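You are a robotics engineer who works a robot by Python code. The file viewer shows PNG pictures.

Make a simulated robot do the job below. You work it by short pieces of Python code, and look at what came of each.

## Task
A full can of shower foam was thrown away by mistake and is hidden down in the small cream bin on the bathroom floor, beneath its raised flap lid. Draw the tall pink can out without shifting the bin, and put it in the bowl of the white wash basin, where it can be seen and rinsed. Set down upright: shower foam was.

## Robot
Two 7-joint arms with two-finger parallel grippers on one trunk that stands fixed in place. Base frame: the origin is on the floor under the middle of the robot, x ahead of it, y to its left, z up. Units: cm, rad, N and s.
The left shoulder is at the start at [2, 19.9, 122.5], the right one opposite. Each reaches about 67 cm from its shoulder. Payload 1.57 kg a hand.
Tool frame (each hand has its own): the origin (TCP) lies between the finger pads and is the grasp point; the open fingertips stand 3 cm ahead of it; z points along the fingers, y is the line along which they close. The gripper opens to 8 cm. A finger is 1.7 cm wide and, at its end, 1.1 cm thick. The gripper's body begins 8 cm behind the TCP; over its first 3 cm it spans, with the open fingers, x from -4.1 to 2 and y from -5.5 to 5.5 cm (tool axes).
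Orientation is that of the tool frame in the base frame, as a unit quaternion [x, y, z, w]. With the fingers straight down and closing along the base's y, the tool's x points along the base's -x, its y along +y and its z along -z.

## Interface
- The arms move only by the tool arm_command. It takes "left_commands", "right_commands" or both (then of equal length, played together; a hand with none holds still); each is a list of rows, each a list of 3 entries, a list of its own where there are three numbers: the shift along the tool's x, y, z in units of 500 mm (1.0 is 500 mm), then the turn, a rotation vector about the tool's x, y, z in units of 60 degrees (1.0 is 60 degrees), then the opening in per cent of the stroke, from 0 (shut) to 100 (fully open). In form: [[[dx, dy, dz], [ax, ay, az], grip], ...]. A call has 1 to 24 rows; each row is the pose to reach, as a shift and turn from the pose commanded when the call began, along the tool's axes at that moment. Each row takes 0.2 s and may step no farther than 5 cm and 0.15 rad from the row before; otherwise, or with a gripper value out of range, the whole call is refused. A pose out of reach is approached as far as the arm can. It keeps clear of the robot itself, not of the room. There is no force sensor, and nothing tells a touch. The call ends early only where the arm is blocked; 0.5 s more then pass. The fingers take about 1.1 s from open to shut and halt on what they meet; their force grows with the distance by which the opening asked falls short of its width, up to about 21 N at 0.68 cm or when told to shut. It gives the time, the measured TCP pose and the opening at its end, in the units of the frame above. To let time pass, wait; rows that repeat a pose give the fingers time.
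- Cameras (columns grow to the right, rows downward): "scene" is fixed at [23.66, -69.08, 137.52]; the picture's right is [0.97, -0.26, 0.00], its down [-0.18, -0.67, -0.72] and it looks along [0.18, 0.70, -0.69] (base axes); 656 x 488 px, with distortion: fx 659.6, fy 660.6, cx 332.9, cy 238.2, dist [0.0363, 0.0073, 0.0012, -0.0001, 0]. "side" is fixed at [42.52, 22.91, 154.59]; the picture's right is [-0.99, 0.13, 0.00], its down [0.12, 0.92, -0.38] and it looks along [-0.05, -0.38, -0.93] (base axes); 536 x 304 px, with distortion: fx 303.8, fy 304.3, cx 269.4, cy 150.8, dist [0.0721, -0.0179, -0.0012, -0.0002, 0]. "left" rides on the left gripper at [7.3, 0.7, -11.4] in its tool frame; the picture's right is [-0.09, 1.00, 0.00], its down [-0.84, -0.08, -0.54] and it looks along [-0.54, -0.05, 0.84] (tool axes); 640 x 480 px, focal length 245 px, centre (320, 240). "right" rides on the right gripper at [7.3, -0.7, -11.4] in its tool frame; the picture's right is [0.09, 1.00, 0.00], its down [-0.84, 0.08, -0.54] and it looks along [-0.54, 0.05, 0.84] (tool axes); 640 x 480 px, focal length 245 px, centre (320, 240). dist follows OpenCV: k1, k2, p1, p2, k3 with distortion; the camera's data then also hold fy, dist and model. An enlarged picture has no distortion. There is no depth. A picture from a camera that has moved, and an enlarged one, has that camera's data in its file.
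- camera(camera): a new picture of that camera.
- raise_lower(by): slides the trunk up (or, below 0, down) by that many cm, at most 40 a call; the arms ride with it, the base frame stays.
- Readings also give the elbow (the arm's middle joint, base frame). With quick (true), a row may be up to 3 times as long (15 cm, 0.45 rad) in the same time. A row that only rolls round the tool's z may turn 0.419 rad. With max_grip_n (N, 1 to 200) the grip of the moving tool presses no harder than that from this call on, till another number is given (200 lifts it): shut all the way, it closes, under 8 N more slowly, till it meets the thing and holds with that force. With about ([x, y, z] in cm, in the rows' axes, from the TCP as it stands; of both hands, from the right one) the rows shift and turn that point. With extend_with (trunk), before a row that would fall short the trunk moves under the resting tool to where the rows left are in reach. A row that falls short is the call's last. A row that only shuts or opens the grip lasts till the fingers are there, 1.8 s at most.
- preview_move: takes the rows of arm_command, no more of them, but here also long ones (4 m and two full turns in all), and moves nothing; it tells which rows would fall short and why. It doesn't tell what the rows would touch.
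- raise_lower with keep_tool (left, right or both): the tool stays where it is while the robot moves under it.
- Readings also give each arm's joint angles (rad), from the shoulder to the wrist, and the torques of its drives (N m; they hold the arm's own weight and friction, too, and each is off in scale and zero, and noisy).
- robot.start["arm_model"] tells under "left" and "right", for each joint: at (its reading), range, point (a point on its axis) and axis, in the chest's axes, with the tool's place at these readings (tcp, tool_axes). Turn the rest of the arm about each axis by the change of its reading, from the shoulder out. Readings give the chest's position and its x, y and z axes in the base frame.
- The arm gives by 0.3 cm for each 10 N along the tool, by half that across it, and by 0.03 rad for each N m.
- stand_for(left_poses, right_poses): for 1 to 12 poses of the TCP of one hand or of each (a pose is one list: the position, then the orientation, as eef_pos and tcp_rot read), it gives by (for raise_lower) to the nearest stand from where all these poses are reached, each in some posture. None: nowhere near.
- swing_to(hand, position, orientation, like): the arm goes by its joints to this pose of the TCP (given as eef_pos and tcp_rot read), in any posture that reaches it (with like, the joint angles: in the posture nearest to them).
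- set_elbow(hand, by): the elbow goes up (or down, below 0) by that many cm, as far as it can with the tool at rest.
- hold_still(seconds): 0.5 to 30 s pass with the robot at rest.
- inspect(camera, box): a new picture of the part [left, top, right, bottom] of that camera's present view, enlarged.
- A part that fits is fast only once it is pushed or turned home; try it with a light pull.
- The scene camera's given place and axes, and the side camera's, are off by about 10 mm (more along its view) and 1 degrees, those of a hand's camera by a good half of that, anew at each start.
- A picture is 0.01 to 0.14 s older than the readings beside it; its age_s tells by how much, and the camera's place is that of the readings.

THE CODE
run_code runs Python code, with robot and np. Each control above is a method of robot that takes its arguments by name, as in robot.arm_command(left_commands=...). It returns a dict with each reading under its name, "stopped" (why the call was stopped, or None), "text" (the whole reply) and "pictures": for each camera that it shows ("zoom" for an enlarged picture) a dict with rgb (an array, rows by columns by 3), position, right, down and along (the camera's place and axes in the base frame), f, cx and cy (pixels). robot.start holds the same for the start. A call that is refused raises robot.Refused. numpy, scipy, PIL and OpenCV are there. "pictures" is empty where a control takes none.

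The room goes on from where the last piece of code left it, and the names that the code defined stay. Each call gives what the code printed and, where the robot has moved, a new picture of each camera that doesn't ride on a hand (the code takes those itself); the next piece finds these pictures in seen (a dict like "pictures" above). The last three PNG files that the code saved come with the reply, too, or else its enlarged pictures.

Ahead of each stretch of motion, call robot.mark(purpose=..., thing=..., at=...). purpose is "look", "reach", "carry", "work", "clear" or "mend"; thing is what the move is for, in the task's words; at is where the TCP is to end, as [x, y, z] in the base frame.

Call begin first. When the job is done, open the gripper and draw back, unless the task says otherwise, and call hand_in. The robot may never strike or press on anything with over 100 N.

Request:
begin()

```text
The code runs in /workdir/runs/start0.
t: 0.0
left_eef_pos: [31.35, 15.07, 105.5]
left_tcp_rot: [0.0, 1.0, 0.0, 0.0]
left_grip_width: 7.98
left_joint angles: [1.503, 0.747, -1.319, 1.953, 1.602, -1.778, 1.204]
left_joint torques: [8.29, 0.17, 4.55, 0.25, -0.02, -0.01, -0.03]
left_elbow: [21.03, 34.46, 121.85]
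right_eef_pos: [36.63, -16.5, 98.19]
right_tcp_rot: [0.001, 1.0, 0.001, -0.001]
right_grip_width: 8.02
right_joint angles: [1.213, 0.656, -1.197, 1.656, -1.843, 1.738, -2.217]
right_joint torques: [7.61, -0.61, 4.19, 0.5, 0.03, 0.05, 0.04]
right_elbow: [21.48, -32.5, 116.41]
trunk travel left (down, up): [-60.0, 64.0]
chest position: [-0.03, 0.1, 122.51]
chest axes: [[1.0, -0.0004, 0.0], [0.0004, 1.0, 0.0], [0.0, 0.0, 1.0]]
at 0 s; pictures: scene, side
```

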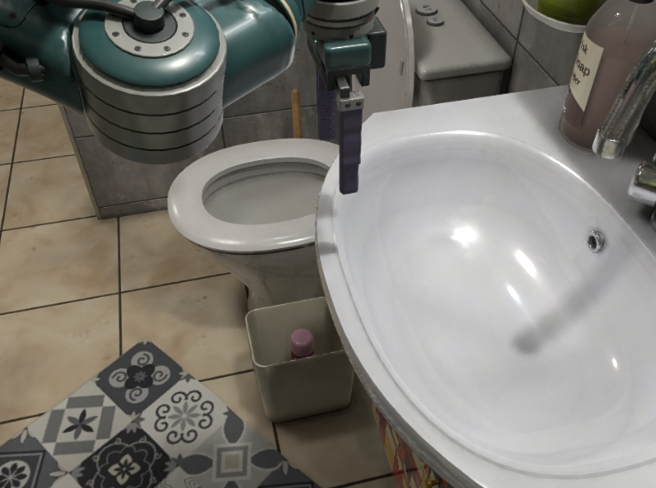

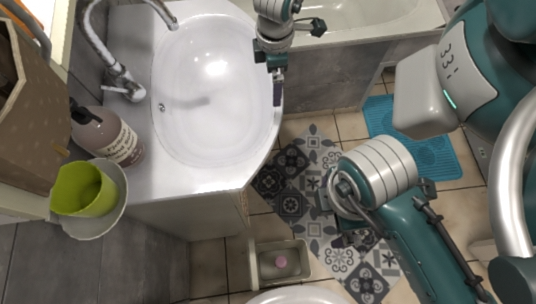

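```python
from PIL import Image
import json
print(robot.start.keys())
print(json.dumps(robot.start['arm_model'],default=lambda o:np.array(o).tolist()))
def save(p,name):
    Image.fromarray(p['rgb']).save(name)
P={}
for c in ['left','right','scene','side']:
    r=robot.camera(camera=c); P[c]=r['pictures'][c]
    print(c,{k:v for k,v in P[c].items() if k!='rgb'})
save(P['left'],'l.png'); save(P['right'],'r.png')
```

```text
dict_keys(['stopped', 'text', 't', 'left_eef_pos', 'left_tcp_rot', 'left_grip_width', 'left_joint angles', 'left_joint torques', 'left_elbow', 'right_eef_pos', 'right_tcp_rot', 'right_grip_width', 'right_joint angles', 'right_joint torques', 'right_elbow', 'trunk travel left (down, up)', 'chest position', 'chest axes', 'pictures', 'arm_model'])
{"left": {"at": [1.50343, 0.7463, -1.32017, 1.95267, 1.60169, -1.77919, 1.2041], "range": [[-1.15192, 2.96706], [-0.40143, 2.56563], [-2.56563, 2.56563], [0.03491, 2.51327], [-2.86234, 2.86234], [-2.00713, 2.00713], [-3.00197, 3.00197]], "point": [[2.0, 13.78, 0.0], [2.0, 19.89, 0.0], [7.26, 24.77, -0.35], [21.29, 34.27, -0.65], [26.21, 28.77, 0.89], [31.48, 15.07, 4.0], [31.48, 15.06, -1.5]], "axis": [[0.0, -1.0, 0.0], [0.0673, 0.0, 0.9977], [-0.7325, -0.6789, 0.0494], [0.1028, -0.1821, -0.9779], [-0.3514, 0.9131, -0.207], [-0.9333, -0.3591, 0.0003], [0.0002, 0.0002, 1.0]], "slides": [false, false, false, false, false, false, false], "tcp": [31.48, 15.06, -17.0], "tool_axes": [[-1.0, -0.0007, 0.0002], [-0.0007, 1.0, -0.0002], [-0.0002, -0.0002, -1.0]]}, "right": {"at": [1.21213, 0.65589, -1.19712, 1.65684, -1.84272, 1.73782, -2.21604], "range": [[-1.15192, 2.96706], [-0.40143, 2.56563], [-2.56563, 2.56563], [0.03491, 2.51327], [-2.86234, 2.86234], [-2.00713, 2.00713], [-3.00197, 3.00197]], "point": [[2.0, -13.78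, 0.0], [2.0, -19.89, 0.0], [7.33, -24.27, -2.0], [21.48, -32.55, -6.28], [27.76, -28.41, -5.8], [36.67, -16.59, -3.31], [36.67, -16.59, -8.81]], "axis": [[0.0, -1.0, 0.0], [-0.351, 0.0, -0.9364], [0.7421, -0.6098, -0.2782], [0.1183, -0.2893, 0.9499], [0.5936, 0.7875, 0.1659], [-0.7986, 0.6019, 0.0001], [-0.0002, -0.0002, -1.0]], "slides": [false, false, false, false, false, false, false], "tcp": [36.67, -16.59, -24.31], "tool_axes": [[-1.0, 0.0006, 0.0002], [0.0006, 1.0, -0.0002], [-0.0002, -0.0002, -1.0]]}}
left {'position': array([ 24.34,  15.76, 117.01]), 'right': array([9.230e-02, 9.958e-01, 4.000e-04]), 'down': array([ 0.8364, -0.0778,  0.5425]), 'along': array([ 0.5402, -0.0497, -0.8401]), 'f': 244.9, 'cx': 320.0, 'cy': 240.0, 'age_s': 0.032}
right {'position': array([ 29.26, -17.31, 109.43]), 'right': array([-9.200e-02,  9.957e-01,  3.000e-04]), 'down': array([0.8371, 0.0772, 0.5416]), 'along': array([ 0.5393,  0.0501, -0.8406]), 'f': 244.9, 'cx': 320.0, 'cy': 240.0, 'age_s': 0.043}
scene {'position': array([ 23.66, -69.08, 137.52]), 'right': array([ 0.9668, -0.2554,  0.    ]), 'down': array([-0.1761, -0.6667, -0.7242]), 'along': array([ 0.1849,  0.7002, -0.6896]), 'f': 659.6, 'cx': 332.9, 'cy': 238.2, 'fy': 660.6, 'dist': array([ 0.0363,  0.0073,  0.0012, -0.0001,  0.    ]), 'model': 'radial', 'age_s': 0.044}
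side {'position': array([ 42.52,  22.91, 154.59]), 'right': array([-0.991 ,  0.1339,  0.    ]), 'down': array([ 0.124 ,  0.9173, -0.3785]), 'along': array([-0.0507, -0.3751, -0.9256]), 'f': 303.8, 'cx': 269.4, 'cy': 150.8, 'fy': 304.3, 'dist': array([ 0.0721, -0.0179, -0.0012, -0.0002,  0.    ]), 'model': 'radial', 'age_s': 0.02}
at 0 s; pictures: l.png, r.png
```

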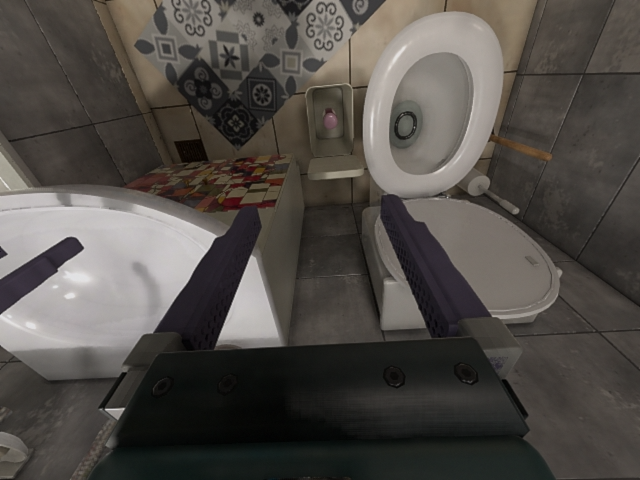

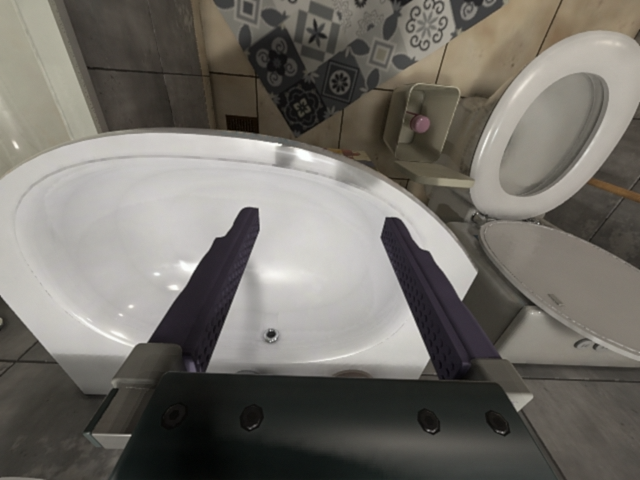

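```python
r=robot.inspect(camera='scene',box=[220,270,400,440]); Z1=r['pictures']['zoom']; print({k:v for k,v in Z1.items() if k!='rgb'},Z1['rgb'].shape); save(Z1,'z1.png')
r=robot.inspect(camera='side',box=[230,220,330,304]); Z2=r['pictures']['zoom']; print({k:v for k,v in Z2.items() if k!='rgb'},Z2['rgb'].shape); save(Z2,'z2.png')
```

```text
{'position': array([ 23.66, -69.08, 137.52]), 'right': array([ 0.9668, -0.2554,  0.    ]), 'down': array([-0.1761, -0.6667, -0.7242]), 'along': array([ 0.1849,  0.7002, -0.6896]), 'f': 1909.3, 'cx': 394.0, 'cy': -91.8, 'age_s': 0.044} (489, 656, 3)
{'position': array([ 42.52,  22.91, 154.59]), 'right': array([-0.991 ,  0.1339,  0.    ]), 'down': array([ 0.124 ,  0.9173, -0.3785]), 'along': array([-0.0507, -0.3751, -0.9256]), 'f': 1135.7, 'cx': 228.6, 'cy': -257.0, 'age_s': 0.02} (306, 536, 3)
at 0 s; pictures: z1.png, z2.png
```

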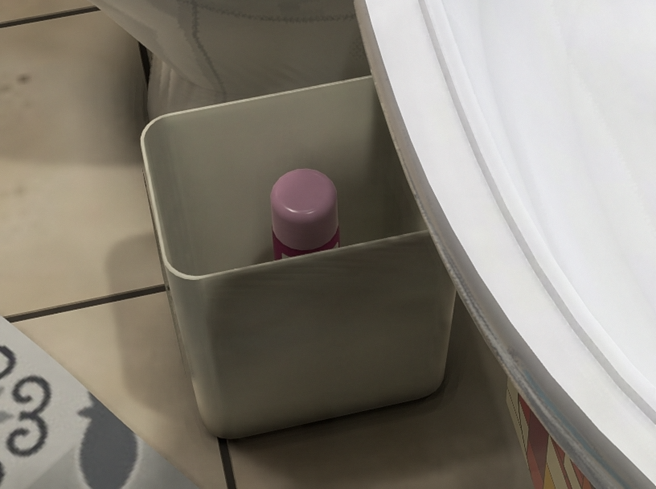

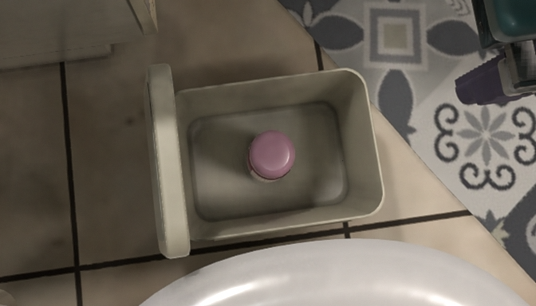

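```python
r=robot.inspect(camera='left',box=[270,70,400,190]); Z3=r['pictures']['zoom']; print({k:v for k,v in Z3.items() if k!='rgb'},Z3['rgb'].shape); save(Z3,'z3.png')
r=robot.inspect(camera='right',box=[360,70,500,195]); Z4=r['pictures']['zoom']; print({k:v for k,v in Z4.items() if k!='rgb'},Z4['rgb'].shape); save(Z4,'z4.png')
```

```text
{'position': array([ 24.34,  15.76, 117.01]), 'right': array([9.230e-02, 9.958e-01, 4.000e-04]), 'down': array([ 0.8364, -0.0778,  0.5425]), 'along': array([ 0.5402, -0.0497, -0.8401]), 'f': 979.6, 'cx': 260.0, 'cy': 680.0, 'age_s': 0.032} (480, 640, 3)
{'position': array([ 29.26, -17.31, 109.43]), 'right': array([-9.200e-02,  9.957e-01,  3.000e-04]), 'down': array([0.8371, 0.0772, 0.5416]), 'along': array([ 0.5393,  0.0501, -0.8406]), 'f': 940.4, 'cx': -102.4, 'cy': 652.8, 'age_s': 0.043} (480, 640, 3)
at 0 s; pictures: z3.png, z4.png
```

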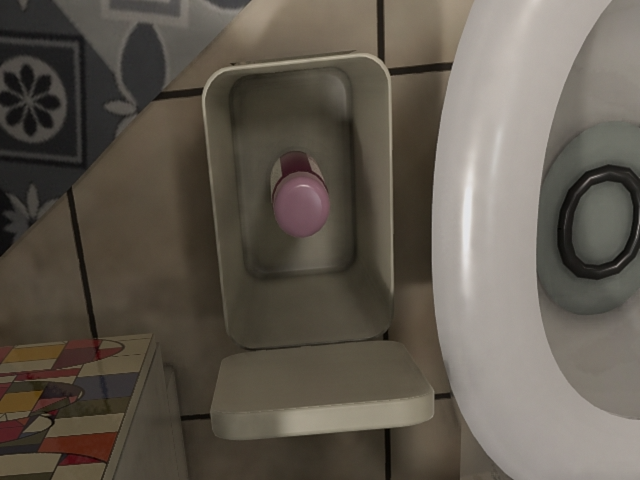

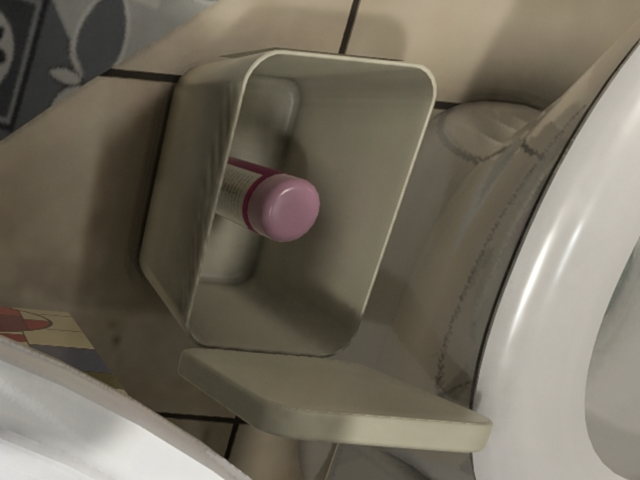

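```python
import cv2
def ray(p,u,v):
    if 'dist' in p:
        K=np.array([[p['f'],0,p['cx']],[0,p['fy'],p['cy']],[0,0,1]])
        x,y=cv2.undistortPoints(np.array([[[u,v]]],float),K,np.array(p['dist'])).ravel()
    else:
        x,y=(u-p['cx'])/p['f'],(v-p['cy'])/p['f']
    d=np.array(p['along'])+x*np.array(p['right'])+y*np.array(p['down'])
    return np.array(p['position'],float),d/np.linalg.norm(d)
def tri(obs):
    A=np.zeros((3,3));b=np.zeros(3);R=[]
    for p,u,v in obs:
        o,d=ray(p,u,v);M=np.eye(3)-np.outer(d,d);A+=M;b+=M@o;R.append((o,M))
    X=np.linalg.solve(A,b)
    return X.round(2),[round(float(np.linalg.norm(M@(X-o))),2) for o,M in R]
def onz(p,u,v,z):
    o,d=ray(p,u,v);return (o+d*(z-o[2])/d[2]).round(2)
def proj(p,X):
    q=np.array(X,float)-p['position'];x,y=q@p['right']/(q@p['along']),q@p['down']/(q@p['along'])
    if 'dist' in p:
        k1,k2,p1,p2,k3=p['dist'];r2=x*x+y*y;s=1+k1*r2+k2*r2*r2
        x,y=x*s+2*p1*x*y+p2*(r2+2*x*x),y*s+p1*(r2+2*y*y)+2*p2*x*y
    return np.array([p['cx']+p['f']*x,p['cy']+p.get('fy',p['f'])*y])
print('cap top',tri([(Z1,304,190),(Z2,272,154),(Z3,302,208),(Z4,292,207)]))
print('cap top hands',tri([(Z3,302,208),(Z4,292,207)]))
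print('cap top fixed',tri([(Z1,304,190),(Z2,272,154)]))
print('rim near-left(+y)',tri([(Z1,147,123),(Z2,378,211),(Z3,384,59),(Z4,432,71)]))
print('rim near-right(-y)',tri([(Z1,178,275),(Z2,358,74),(Z3,209,76),(Z4,260,55)]))
print('rim far(+y)',tri([(Z3,387,335),(Z4,350,349)]))
print('rim far(-y)',tri([(Z3,232,343),(Z4,193,340)]))
print('lid top (+y)',tri([(Z3,433,410),(Z4,490,435),(Z2,176,256)]))
print('lid top (-y)',tri([(Z3,214,428),(Z4,262,420),(Z2,158,66)]))
```

```text
cap top (array([37.68, 17.9 , 23.43]), [2.26, 0.64, 1.41, 1.34])
cap top hands (array([37.47, 18.54, 18.02]), [0.44, 0.44])
cap top fixed (array([38.44, 17.99, 24.95]), [1.28, 1.28])
rim near-left(+y) (array([27.38, 24.94, 25.94]), [2.24, 0.52, 1.46, 1.74])
rim near-right(-y) (array([27.27, 11.12, 25.98]), [2.06, 0.65, 1.49, 1.27])
rim far(+y) (array([48.09, 25.52, 23.07]), [0.27, 0.27])
rim far(-y) (array([48.02, 11.09, 23.18]), [0.82, 0.82])
lid top (+y) (array([47.85, 26.22, 45.84]), [0.17, 0.35, 0.26])
lid top (-y) (array([47.84, 10.01, 45.98]), [0.31, 0.73, 0.47])
at 0 s; pictures: none, as the robot has not moved
```

```python
def zoom(cam,box,name):
    r=robot.inspect(camera=cam,box=box); z=r['pictures']['zoom']; save(z,name); return z
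Z5=zoom('side',[60,0,320,210],'z5.png')
Z6=zoom('scene',[300,80,656,488],'z6.png')
Z7=zoom('right',[0,100,500,400],'z7.png')
```

```text
at 0 s; pictures: z5.png, z6.png, z7.png
```

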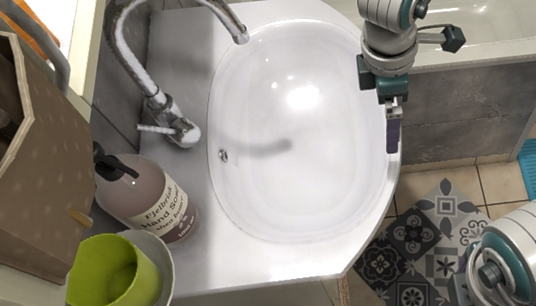

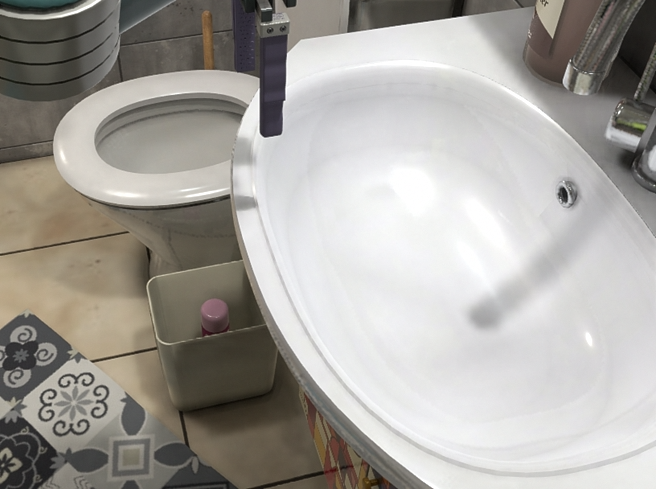

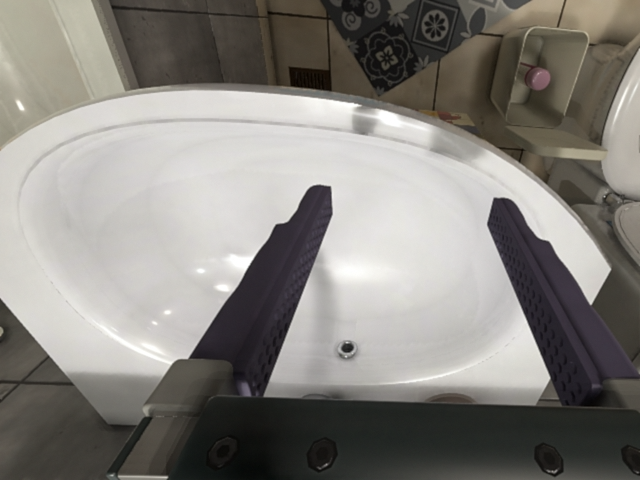

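```python
def projN(p,X):
    q=X-p['position'];w=q@p['along'];x,y=q@p['right']/w,q@p['down']/w
    if 'dist' in p:
        k1,k2,p1,p2,k3=p['dist'];r2=x*x+y*y;s=1+k1*r2+k2*r2*r2
        x,y=x*s+2*p1*x*y+p2*(r2+2*x*x),y*s+p1*(r2+2*y*y)+2*p2*x*y
    u=p['cx']+p['f']*x; v=p['cy']+p.get('fy',p['f'])*y
    u=np.where(w>0,u,-1e4)
    return u,v
def ortho(p,z,x0,x1,y0,y1,s,grid=10):
    xs=x1-np.arange(int((x1-x0)*s))/s; ys=y1-np.arange(int((y1-y0)*s))/s
    X,Y=np.meshgrid(xs,ys,indexing='ij')
    u,v=projN(p,np.stack([X,Y,np.full_like(X,z)],-1))
    im=cv2.remap(p['rgb'],u.astype(np.float32),v.astype(np.float32),cv2.INTER_CUBIC)
    if grid:
        for x in range(int(np.ceil(x0/grid))*grid,int(x1)+1,grid):
            r=int((x1-x)*s); cv2.line(im,(0,r),(8,r),(255,0,0),1); cv2.putText(im,str(x),(10,r+4),0,0.35,(255,0,0),1)
        for y in range(int(np.ceil(y0/grid))*grid,int(y1)+1,grid):
            c=int((y1-y)*s); cv2.line(im,(c,0),(c,8),(255,0,0),1); cv2.putText(im,str(y),(c-8,20),0,0.35,(255,0,0),1)
    return im
ims=[ortho(P[c],0,-20,70,-50,60,5) for c in ['scene','side','left','right']]
Image.fromarray(np.vstack([np.hstack(ims[:2]),np.hstack(ims[2:])])).save('o.png')
```

```text
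at 0 s; pictures: o.png
```

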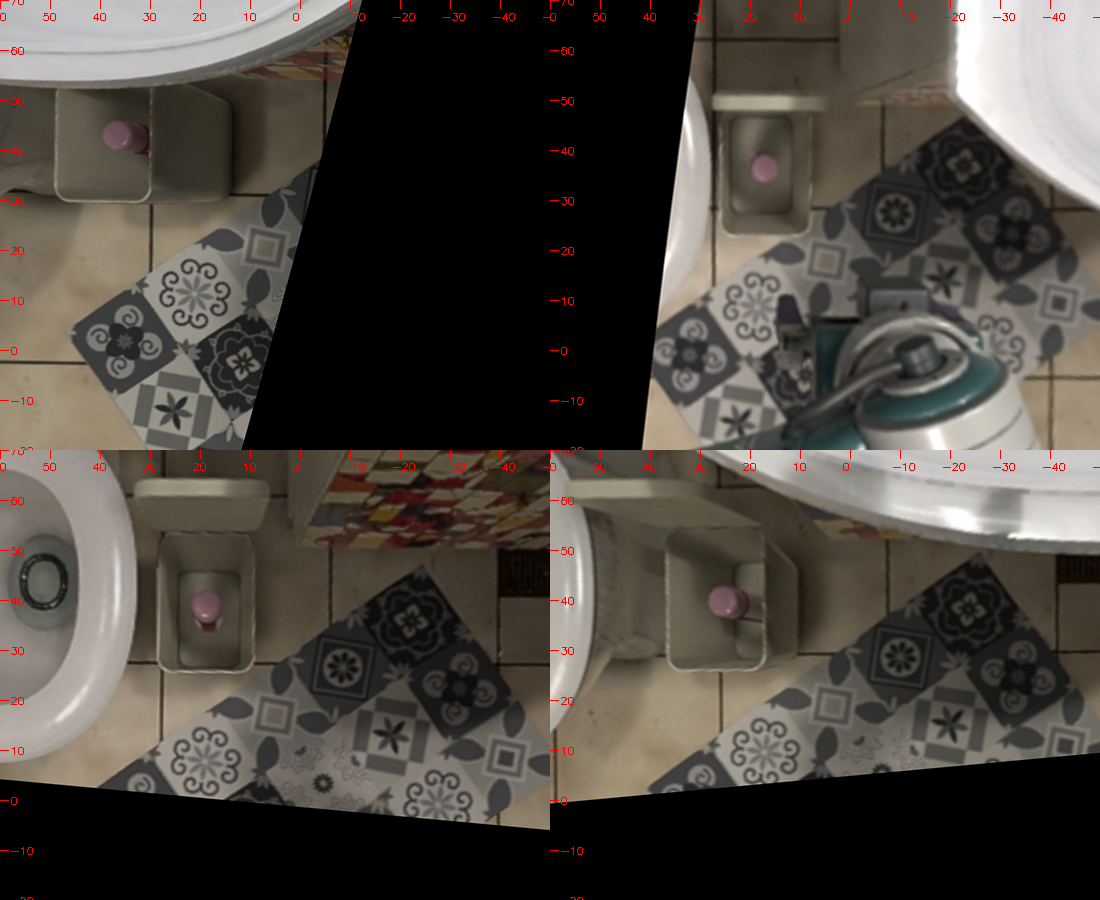

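```python
from scipy.spatial.transform import Rotation as Rot
from scipy.optimize import least_squares
S=8
X0,X1,Y0,Y1=-30,80,-70,70
O={c:ortho(P[c],0.3,X0,X1,Y0,Y1,S,0) for c in P}
G={c:cv2.GaussianBlur(cv2.cvtColor(O[c],cv2.COLOR_RGB2GRAY),(0,0),1.5).astype(np.float32) for c in O}
def xy2rc(x,y): return int(round((X1-x)*S)),int(round((Y1-y)*S))
def match(ca,cb,x,y,h=6,srch=6):
    r,c=xy2rc(x,y);H=h*S;Q=srch*S
    T=G[ca][r-H:r+H+1,c-H:c+H+1];W=G[cb][r-H-Q:r+H+Q+1,c-H-Q:c+H+Q+1]
    m=cv2.matchTemplate(W,T,cv2.TM_CCOEFF_NORMED);_,mx,_,loc=cv2.minMaxLoc(m)
    return x-(loc[1]-Q)/S,y-(loc[0]-Q)/S,mx
feats=[('side',9,19),('side',17.5,4.5),('side',27,-9),('side',37.5,-22.5),('side',23.5,-33),('side',9.5,-42),('side',-0.5,32),('side',-14,22),('side',14,-19),('side',45,-23),('side',20,15),('side',30,-36)]
OBS=[]
for ca,x,y in feats:
    ob={ca:proj(P[ca],[x,y,0.3])};s=''
    for cb in P:
        if cb==ca: continue
        xb,yb,mx=match(ca,cb,x,y,h=5)
        s+=f' {cb}:({xb-x:.1f},{yb-y:.1f},{mx:.2f})'
        if mx>0.8: ob[cb]=proj(P[cb],[xb,yb,0.3])
    print(x,y,s); OBS.append(ob)
Za=zoom('scene',[310,130,400,210],'za.png')
Zb=zoom('side',[245,50,315,120],'zb.png')
```

```text
9 19  left:(-0.9,0.4,0.76) right:(0.9,-1.5,0.77) scene:(2.6,2.4,0.72)
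17.5 4.5  left:(-1.0,0.5,0.97) right:(1.0,-1.4,0.98) scene:(2.5,2.1,0.91)
27 -9  left:(-1.0,0.5,0.97) right:(1.1,-1.1,0.98) scene:(-2.2,6.0,0.09)
37.5 -22.5  left:(-1.1,0.6,0.97) right:(1.2,-1.0,0.98) scene:(6.0,6.0,0.00)
23.5 -33  left:(-1.0,0.6,0.98) right:(1.4,-1.1,0.98) scene:(6.0,6.0,0.00)
9.5 -42  left:(-1.0,0.6,0.97) right:(4.1,6.0,0.29) scene:(6.0,6.0,0.00)
-0.5 32  left:(-0.9,0.5,0.35) right:(0.5,-1.9,0.35) scene:(2.6,2.8,0.97)
-14 22  left:(6.0,6.0,0.00) right:(6.0,6.0,0.00) scene:(2.4,2.6,0.71)
14 -19  left:(-1.0,0.5,0.91) right:(1.2,-1.2,0.90) scene:(6.0,6.0,0.00)
45 -23  left:(-4.2,-3.1,0.74) right:(6.0,3.5,0.78) scene:(6.0,6.0,0.00)
20 15  left:(-0.9,0.5,0.92) right:(0.9,-1.4,0.91) scene:(2.6,2.4,0.91)
30 -36  left:(-1.1,0.6,0.69) right:(1.2,-1.1,0.70) scene:(6.0,6.0,0.00)
at 0 s; pictures: za.png, zb.png
```

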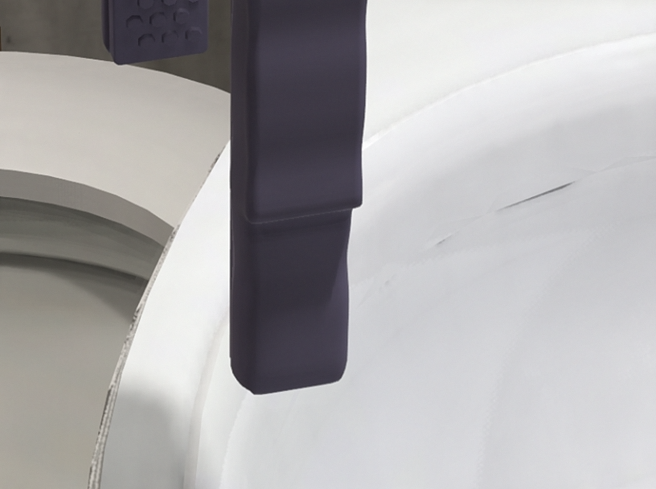

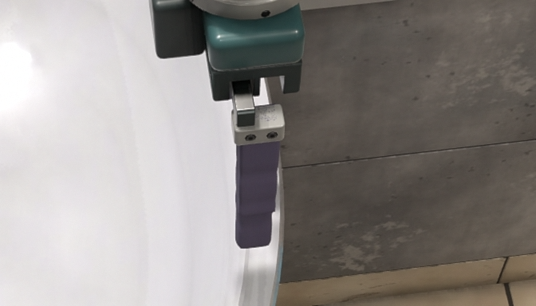

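```python
Zc=zoom('left',[220,170,420,300],'zc.png')
Zd=zoom('right',[220,170,420,300],'zd.png')
for nm,z,Xs in [('scene',Za,[[36.63,-21.6,95.19],[36.63,-12.5,95.19]]),('side',Zb,[[36.63,-11.4,95.19]])]:
    for X in Xs: print(nm,proj(z,X))
for z,t in [(Zc,np.array([31.35,15.07,105.5])),(Zd,np.array([36.63,-16.5,98.19]))]:
    for dy in (-4,4):
        for dx in (-.85,.85):
            print(dy,dx,proj(z,t+[dx,dy,-3]).round(1))
```

```text
scene [218.3264279  456.66460772]
scene [ 84.20621071 130.86727148]
side [245.67896815 250.078753  ]
-4 -0.85 [115.6 138.8]
-4 0.85 [134.3 212.1]
4 -0.85 [517. 104.]
4 0.85 [513.4 181.1]
-4 -0.85 [126.7 128.1]
-4 0.85 [130.1 204. ]
4 -0.85 [528.6 162.2]
4 0.85 [509.7 234.3]
at 0 s; pictures: zc.png, zd.png
```

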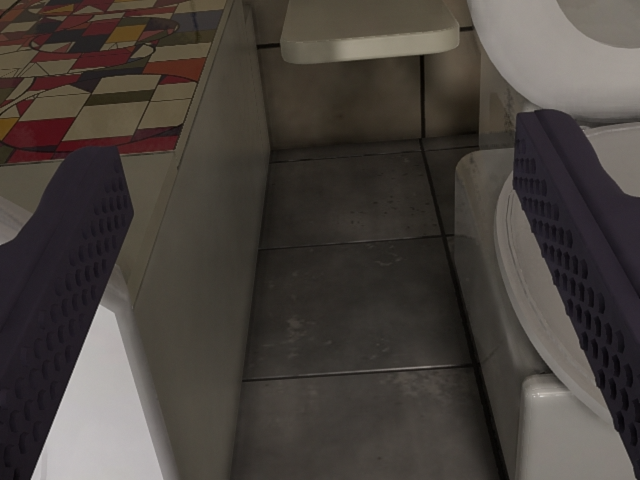

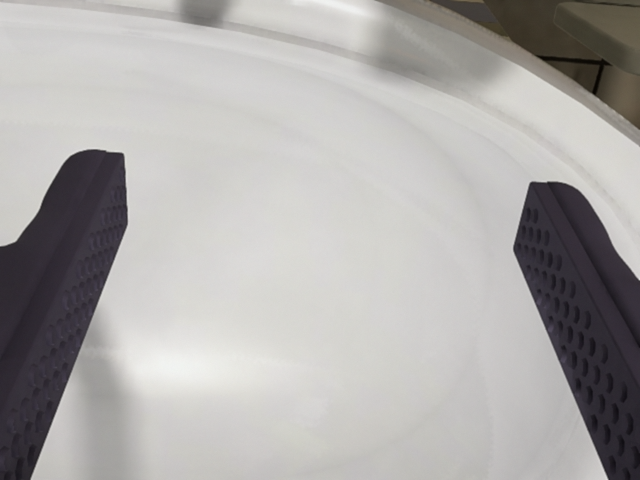

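```python
CAMS=['scene','side','left','right']
def adj(p,x):
    # x: 6 params in the camera's own axes
    B=np.array([p['right'],p['down'],p['along']],float).T
    U,_,Vt=np.linalg.svd(B);B=U@Vt
    B2=B@Rot.from_rotvec(x[3:]).as_matrix()
    q=dict(p);q['position']=np.array(p['position'])+B@x[:3];q['right'],q['down'],q['along']=B2.T
    return q
pts=[] # (list of (cam,pic,u,v,sig), init, prior(X,sig))
for (ca,x,y),ob in zip(feats,OBS):
    if len(ob)>1: pts.append(([(c,P[c],*uv,0.5) for c,uv in ob.items()],np.array([x,y,.3]),(np.array([x,y,0.5]),np.array([100,100,0.3]))))
def addpt(obs,prior=None):
    X,_=tri([(o[1],o[2],o[3]) for o in obs]) if len(obs)>1 else (prior[0],0)
    pts.append((obs,np.array(X,float),prior))
n0=len(pts)
addpt([('scene',Z1,304,190,2),('side',Z2,272,154,2),('left',Z3,302,208,2),('right',Z4,292,207,2)])
addpt([('scene',Z1,147,123,4),('side',Z2,378,211,3),('left',Z3,384,59,3),('right',Z4,432,71,3)])
addpt([('scene',Z1,178,275,4),('side',Z2,358,74,3),('left',Z3,209,76,3),('right',Z4,260,55,3)])
addpt([('scene',P['scene'],596,241,1),('side',Z5,223,156,1),('right',Z7,346,349,1)])  # overflow
k=np.array([.1,.1,.1])
addpt([('scene',Za,293,389,3)],(np.array([36.63,-21.5,95.19]),k*1.5))
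addpt([('scene',Za,162,59,3)],(np.array([36.63,-12.5,95.19]),k))
addpt([('side',Zb,254,246,2)],(np.array([36.63,-11.5,95.19]),k*1.5))
addpt([('left',Zc,125.5,179.5,2)],(np.array([31.35,11.07,102.5]),k))
addpt([('left',Zc,515.5,148,2)],(np.array([31.35,19.07,102.5]),k))
addpt([('right',Zd,125.5,187.5,2)],(np.array([36.63,-20.5,95.19]),k))
addpt([('right',Zd,522,216,2)],(np.array([36.63,-12.5,95.19]),k))
def res(v,verbose=False):
    cx={c:v[6*i:6*i+6] for i,c in enumerate(CAMS)};r=[]
    for c in CAMS:
        s=np.array([.7,.7,1.2,.012,.012,.012])*(1 if c in('scene','side') else .55)
        r+=list(cx[c]/s)
    for i,(obs,_,pr) in enumerate(pts):
        X=v[24+3*i:27+3*i];e=[]
        for c,p,u,w,sg in obs: e+=list((proj(adj(p,cx[c]),X)-[u,w])/sg)
        if pr is not None: e+=list((X-pr[0])/pr[1])
        if verbose: print(i,X.round(2),np.round(e,1))
        r+=e
    return np.array(r)
v0=np.concatenate([np.zeros(24)]+[p[1] for p in pts])
sol=least_squares(res,v0,loss='soft_l1',x_scale='jac')
res(sol.x,True)
CX={c:sol.x[6*i:6*i+6] for i,c in enumerate(CAMS)}
for c in CAMS: print(c,CX[c][:3].round(2),np.degrees(CX[c][3:]).round(2))
```

```text
0 [17.7   4.42  0.48] [ 0.1 -0.  -0.1  0.3  0.4 -0.5  0.3  0.1  0.  -0.  -0.1]
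1 [27.24 -8.99  0.5 ] [ 0.   0.   0.   0.2 -0.  -0.2  0.   0.  -0. ]
2 [ 37.7  -22.4    0.48] [ 0.2  0.1 -0.2  0.3  0.1 -0.1  0.   0.  -0.1]
3 [ 23.82 -32.87   0.51] [ 0.   0.2 -0.  -0.1 -0.1  0.1  0.   0.   0. ]
4 [  9.91 -41.91   0.5 ] [-0.1  0.2 -0.1 -0.   0.   0.  -0. ]
5 [-0.32 31.78  0.44] [-0.  -0.2 -0.  -0.1  0.  -0.  -0.2]
6 [ 14.31 -18.98   0.52] [ 0.   0.1  0.2  0.1 -0.2 -0.2  0.   0.   0.1]
7 [20.18 14.92  0.51] [ 0.1  0.  -0.1 -0.2  0.4 -0.4  0.7  0.1  0.  -0.   0. ]
8 [37.32 18.05 21.72] [-1.  -0.  -0.4 -0.1  0.1 -0.4 -0.3  1.2]
9 [26.82 25.21 23.94] [-0.4  0.6  0.6 -0.3  0.   0.1  0.3  0.9]
10 [26.76 11.17 24.27] [-0.9 -0.3 -0.1 -0.   0.2  0.1 -0.5  0.1]
11 [ 66.01 -22.52  82.45] [-0.3  0.4 -0.2 -0.5  0.5  0.3]
12 [ 36.57 -21.52  95.15] [ 0.1 -0.1 -0.4 -0.1 -0.2]
13 [ 36.63 -12.51  95.17] [ 0.  -0.1 -0.  -0.1 -0.2]
14 [ 36.61 -11.54  95.22] [-0.1  0.2 -0.2 -0.3  0.2]
15 [ 31.37  11.07 102.51] [-0.  -0.1  0.2  0.   0.1]
16 [ 31.35  19.06 102.5 ] [ 0.  -0.   0.  -0.1 -0. ]
17 [ 36.64 -20.51  95.2 ] [ 0.1 -0.   0.1 -0.1  0.1]
18 [ 36.66 -12.43  95.23] [-0.2 -0.2  0.3  0.7  0.4]
scene [-0.35 -0.02  1.12] [-0.92 -0.79 -0.37]
side [-0.43 -0.02  0.26] [-0.03  0.05 -0.17]
left [ 0.01 -0.24  0.  ] [-0.65 -0.02 -0.37]
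right [-0.07 -0.26  0.06] [0.34 0.27 0.85]
at 0 s; pictures: none, as the robot has not moved
```

```python
def C(c,p): return adj(p,CX[c])
def stretch(im,lo=170,hi=250):
    g=im.astype(np.float32).mean(-1); return np.clip((g-lo)/(hi-lo)*255,0,255).astype(np.uint8)
print('shadow tip',tri([(C('scene',Z6),484,317),(C('side',Z5),286,146)]))
print('counter corner +y front',tri([(C('side',Z5),341,273),(C('right',Z7),610,268),(C('scene',Z6),301,40)]))
print('spout end',tri([(C('side',Z5),243,39),(C('scene',Z6),581,85)]))
print('tap handle',tri([(C('side',Z5),190,135),(C('scene',Z6),625,125)]))
ims=[ortho(C(c,P[c]),86,25,85,-65,15,7) for c in ['scene','side','left','right']]
Image.fromarray(np.vstack([np.hstack(ims[:2]),np.hstack(ims[2:])])).save('o.png')
Image.fromarray(np.hstack([stretch(Z6['rgb'],170,245),stretch(cv2.resize(Z5['rgb'][:,150:420],(431,489)),190,255)])).save('s.png')
Image.fromarray(stretch(Z7['rgb'],170,240)).save('s2.png')
```

```text
shadow tip (array([ 56.01, -28.6 ,  73.86]), [0.2, 0.2])
counter corner +y front (array([46.64,  3.42, 86.43]), [0.11, 0.03, 0.09])
spout end (array([ 56.78, -29.73, 102.41]), [0.17, 0.17])
tap handle (array([ 69.19, -22.46,  90.24]), [0.28, 0.28])
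at 0 s; pictures: o.png, s.png, s2.png
```

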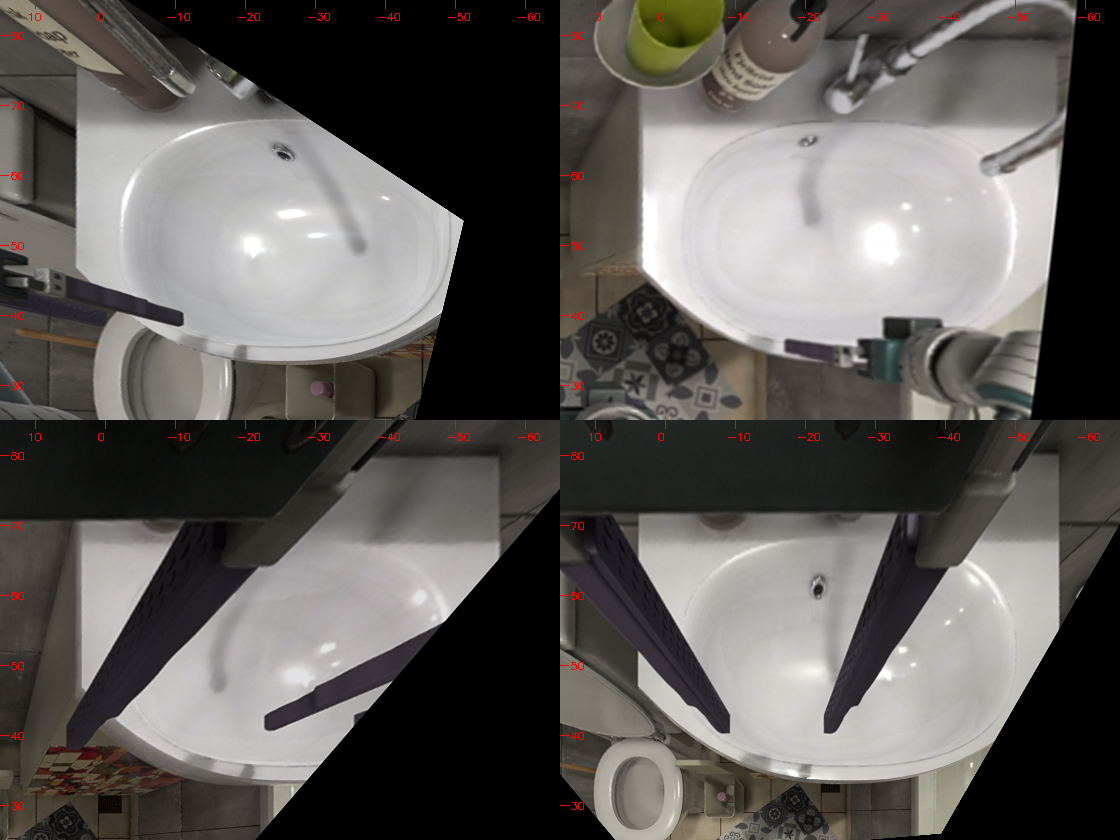

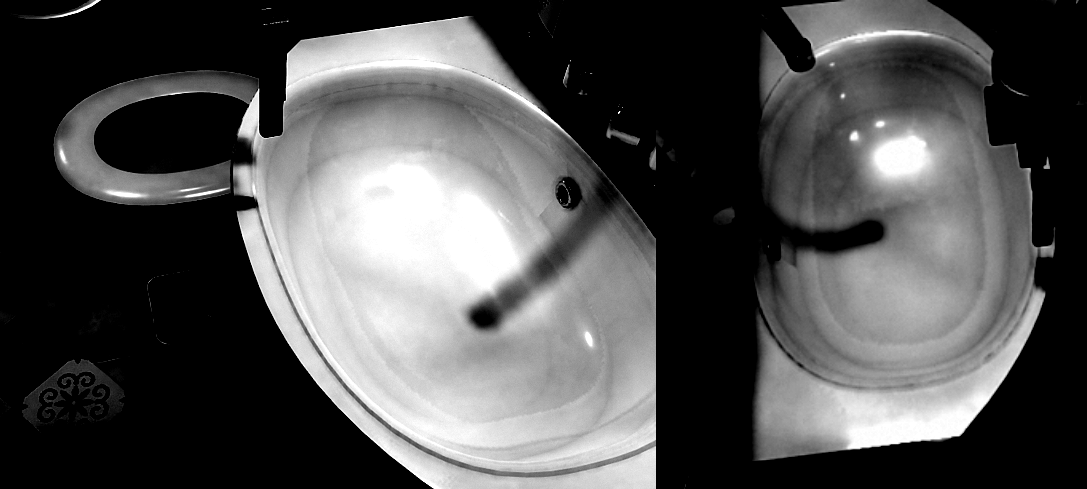

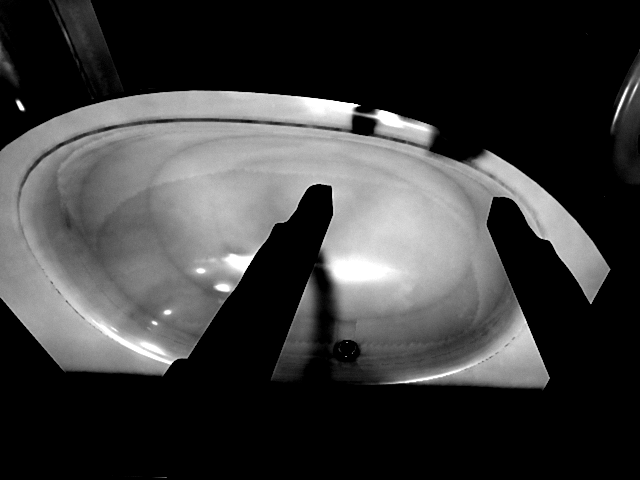

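```python
def hp(im,s1=1.5,s2=12,g=25):
    a=im.astype(np.float32).mean(-1); d=cv2.GaussianBlur(a,(0,0),s1)-cv2.GaussianBlur(a,(0,0),s2)
    return np.clip(128+g*d,0,255).astype(np.uint8)
def zq(cam,box): return robot.inspect(camera=cam,box=box)['pictures']['zoom']
B={'scene':zq('scene',[330,130,656,450]),'side':zq('side',[140,20,290,170]),'left':zq('left',[0,185,240,350]),'right':zq('right',[60,150,420,360])}
ims=[]
for c in CAMS:
    p=C(c,B[c]); q=dict(p); q['rgb']=np.dstack([hp(p['rgb'])]*3)
    ims.append(ortho(q,74,32,72,-52,0,12,5))
Image.fromarray(np.vstack([np.hstack(ims[:2]),np.hstack(ims[2:])])).save('o.png')
```

```text
at 0 s; pictures: o.png
```

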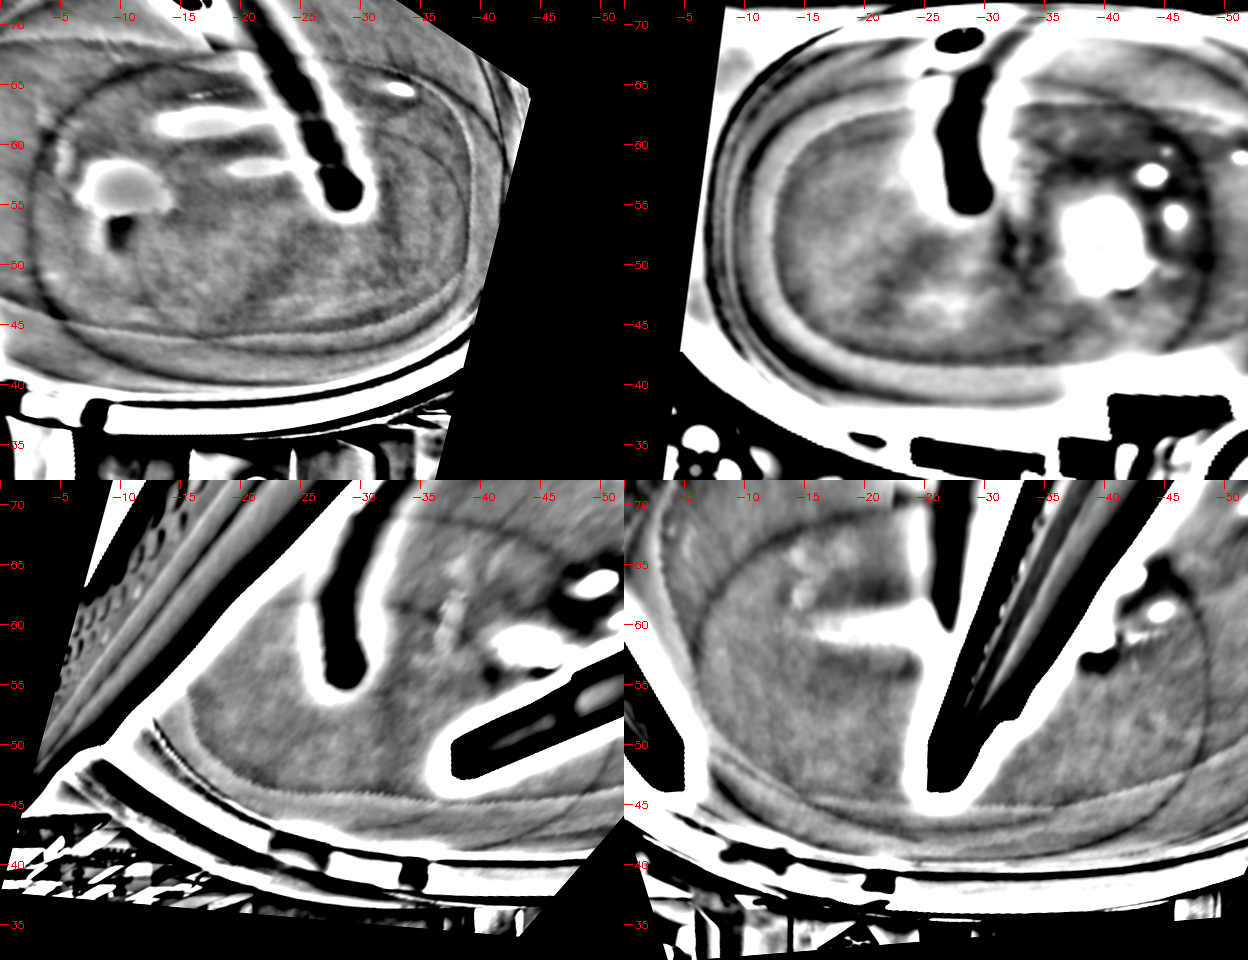

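```python
def gray(p): return cv2.GaussianBlur(p['rgb'].astype(np.float32).mean(-1),(0,0),1.0)
from scipy.ndimage import map_coordinates
pc={c:C(c,B[c]) for c in CAMS}; gc={c:gray(B[c]) for c in CAMS}
def shadow_y(c,x,z):
    ys=np.arange(-36,-20,0.05);X=np.stack([np.full_like(ys,x),ys,np.full_like(ys,z)],-1)
    u,v=projN(pc[c],X);g=map_coordinates(gc[c],[v,u],order=1,mode='nearest')
    from scipy.ndimage import gaussian_filter1d as gf
    s=gf(g,14)-gf(g,50);return ys[np.argmin(s)]
for x in np.arange(55,66,1.0):
    zs=np.arange(71,84,0.1)
    d=np.array([abs(shadow_y('scene',x,z)-shadow_y('side',x,z)) for z in zs]);z=zs[np.argmin(d)]
    d2=np.array([abs(shadow_y('scene',x,z)-shadow_y('left',x,z)) for z in zs]);z2=zs[np.argmin(d2)]
    print(x,round(z,1),round(z2,1),round(shadow_y('side',x,z),2))
ims=[ortho(C(c,P[c]),43,0,80,-10,75,6) for c in ['scene','side','left','right']]
Image.fromarray(np.vstack([np.hstack(ims[:2]),np.hstack(ims[2:])])).save('o.png')
print('lid top (+y)',tri([(C('left',Z3),433,410),(C('right',Z4),490,435),(C('side',Z2),176,256)]))
print('lid top (-y)',tri([(C('left',Z3),214,428),(C('right',Z4),262,420),(C('side',Z2),158,66)]))
print('lid inner edge',onz(C('left',Z3),320,404,46),onz(C('side',Z2),182,160,46))
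for u,v in [(271,200),(338,200)]: print(onz(C('scene',Z1),u,v,20.5))
for u,v in [(273,205),(330,205)]: print(onz(C('left',Z3),u,v,20.5))
```

```text
55.0 71.1 74.0 -30.7
56.0 74.1 74.0 -28.75
57.0 74.1 74.2 -28.5
58.0 74.4 74.4 -28.05
59.0 74.7 74.7 -27.6
60.0 75.0 75.0 -27.25
61.0 75.4 75.3 -26.95
62.0 76.2 76.0 -26.8
63.0 77.2 71.0 -26.5
64.0 78.2 71.0 -26.3
65.0 79.7 82.3 -26.15
lid top (+y) (array([47.82, 26.03, 46.87]), [0.15, 0.09, 0.09])
lid top (-y) (array([47.82, 10.02, 46.85]), [0.14, 0.18, 0.26])
lid inner edge [47.12 17.94 46.  ] [46.36 18.37 46.  ]
[35.   18.61 20.5 ]
[39.89 17.38 20.5 ]
[37.08 15.49 20.5 ]
[37.52 20.56 20.5 ]
at 0 s; pictures: o.png
```

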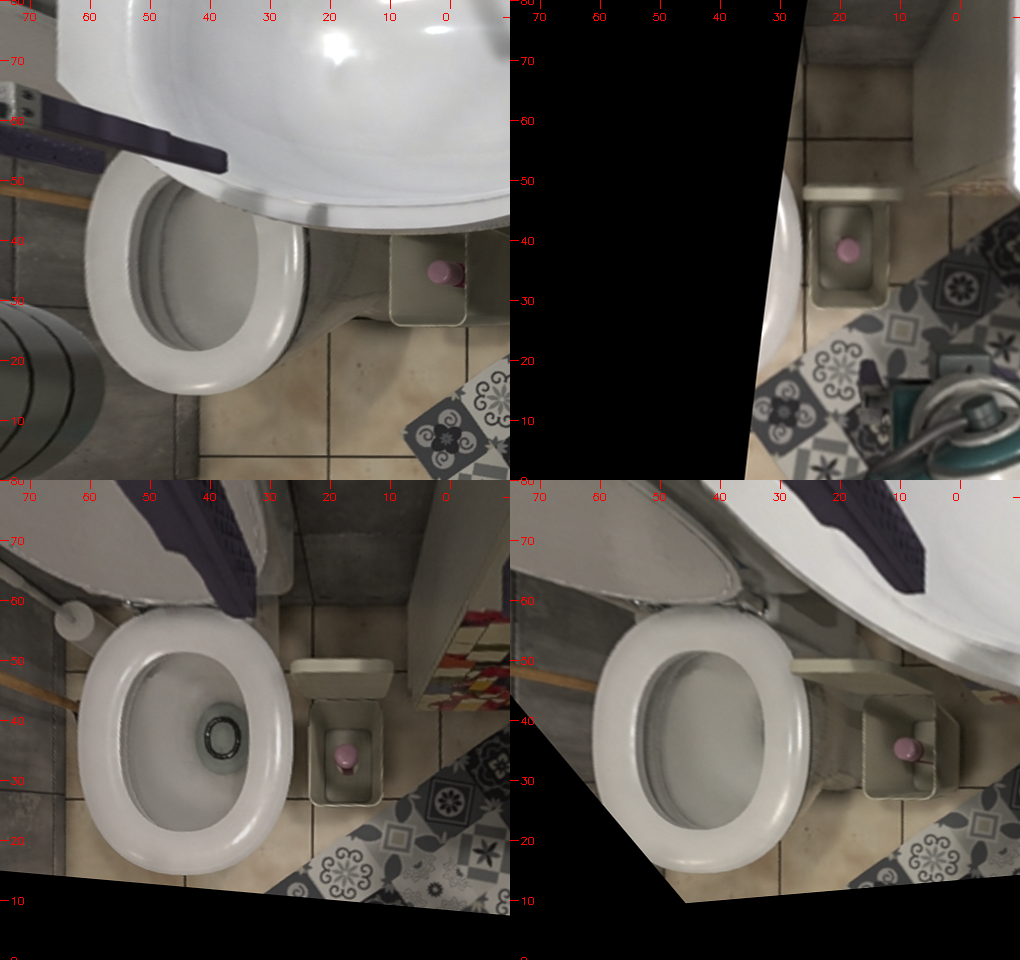

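```python
from scipy.spatial.transform import Slerp
def Rm(az,pitch):
    # fingers toward azimuth az, 'pitch' deg below the horizontal; camera on the upper/forward side
    a,t=np.radians(az),np.radians(pitch)
    z=np.array([np.cos(t)*np.cos(a),np.cos(t)*np.sin(a),-np.sin(t)]);x=np.array([np.sin(t)*np.cos(a),np.sin(t)*np.sin(a),np.cos(t)])
    return Rot.from_matrix(np.array([x,np.cross(z,x),z]).T)
st=robot.start
CMD={h:[np.array(st[h+'_eef_pos'],float),Rot.from_quat(st[h+'_tcp_rot'])] for h in('left','right')}
GR={'left':100,'right':100}
def torows(h,poses,base=None):
    p0,R0=base or CMD[h]
    return [[list(map(float,R0.inv().apply(p-p0)/50)),list(map(float,(R0.inv()*R).as_rotvec()/np.radians(60))),float(g)] for p,R,g in poses]
def ease(n,a=0.25):
    t=(np.arange(n*50)+.5)/(n*50);v=np.minimum(1,np.minimum(t,1-t)/a);s=np.cumsum(v);s/=s[-1];return s[49::50]
def path(h,way,Rend,n,g=None,a=0.25,rs=(0,1),base=None):
    # Bezier through control points 'way' from the commanded pose, slerp on the way
    p0,R0=base or CMD[h];cp=np.array([p0]+[np.array(w,float) for w in way])
    tt=np.linspace(0,1,400);Q=np.repeat(cp[None],400,0)
    while Q.shape[1]>1: Q=Q[:,:-1]*(1-tt)[:,None,None]+Q[:,1:]*tt[:,None,None]
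    Q=Q[:,0];L=np.r_[0,np.cumsum(np.linalg.norm(np.diff(Q,axis=0),axis=1)+1e-9)];L/=L[-1]
    sl=Slerp([0,1],Rot.concatenate([R0,Rend]));g=GR[h] if g is None else g;out=[]
    for s in ease(n,a):
        out.append((np.array([np.interp(s,L,Q[:,i]) for i in range(3)]),sl(float(np.clip((s-rs[0])/(rs[1]-rs[0]),0,1))),GR[h]+(g-GR[h])*s))
    return out
def steps(h,ps,base=None):
    q=[tuple(base or CMD[h])]+[x[:2] for x in ps]
    return round(max(np.linalg.norm(a[0]-b[0]) for a,b in zip(q,q[1:])),2),round(max((a[1].inv()*b[1]).magnitude() for a,b in zip(q,q[1:])),3)
def show(r):
    for k in r:
        if k in('t','stopped','chest position') or k.endswith(('eef_pos','tcp_rot','width','angles','elbow')): print(k,r[k])
def go(left=None,right=None,**kw):
    a={}
    if left: a['left_commands']=torows('left',left)
    if right: a['right_commands']=torows('right',right)
    r=robot.arm_command(**a,**kw)
    for h,ps in(('left',left),('right',right)):
        if ps:
            CMD[h]=[ps[-1][0].copy(),ps[-1][1]];GR[h]=ps[-1][2]
            print(h,'err',(np.array(r[h+'_eef_pos'])-CMD[h][0]).round(2),np.degrees((Rot.from_quat(r[h+'_tcp_rot'])*CMD[h][1].inv()).as_rotvec()).round(2))
    show(r);return r
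def trunk(by):
    r=robot.raise_lower(by=by)
    for h in CMD: CMD[h][0]=CMD[h][0]+[0,0,by]
    show(r);return r
RLg=Rm(180,102); print(RLg.as_matrix().round(2))
RLh=Rm(75,102); RRh=Rm(65,27); RRp=Rm(5,27)
H=np.array([31,1.])
zR=RRh.as_matrix()[:,2]
pRh=np.r_[H,99.3]; pRw=pRh-9*zR
print(pRw)
L=[(np.array([37.3,18.05,88]),RLg,100),(np.array([37.3,18.05,18.7+55]),RLg,100),(np.array([37.3,18.05,105]),RLg,100),(np.r_[H,105],RLh,100),(np.array([33,14,109]),RLh,100)]
print(robot.preview_move(left_commands=torows('left',L))['text'])
Rr=[(pRw,RRh,100),(pRh,RRh,100),(np.array([42,-12,104.]),Rm(35,27),100),(np.array([51,-24,100.]),RRp,100),(np.array([53,-26,86.2]),RRp,100)]
print(robot.preview_move(right_commands=torows('right',Rr))['text'])
print('tub foot',onz(C('right',P['right']),212,80,0),onz(C('right',P['right']),200,10,0))
```

```text
[[-0.98  0.    0.21]
 [ 0.    1.   -0.  ]
 [-0.21  0.   -0.98]]
[ 27.61099934  -6.26773536 103.3859145 ]
every row is in reach
every row is in reach
tub foot [ 30.93 -56.2    0.  ] [ 11.64 -57.18   0.  ]
at 0 s; pictures: scene, side
```

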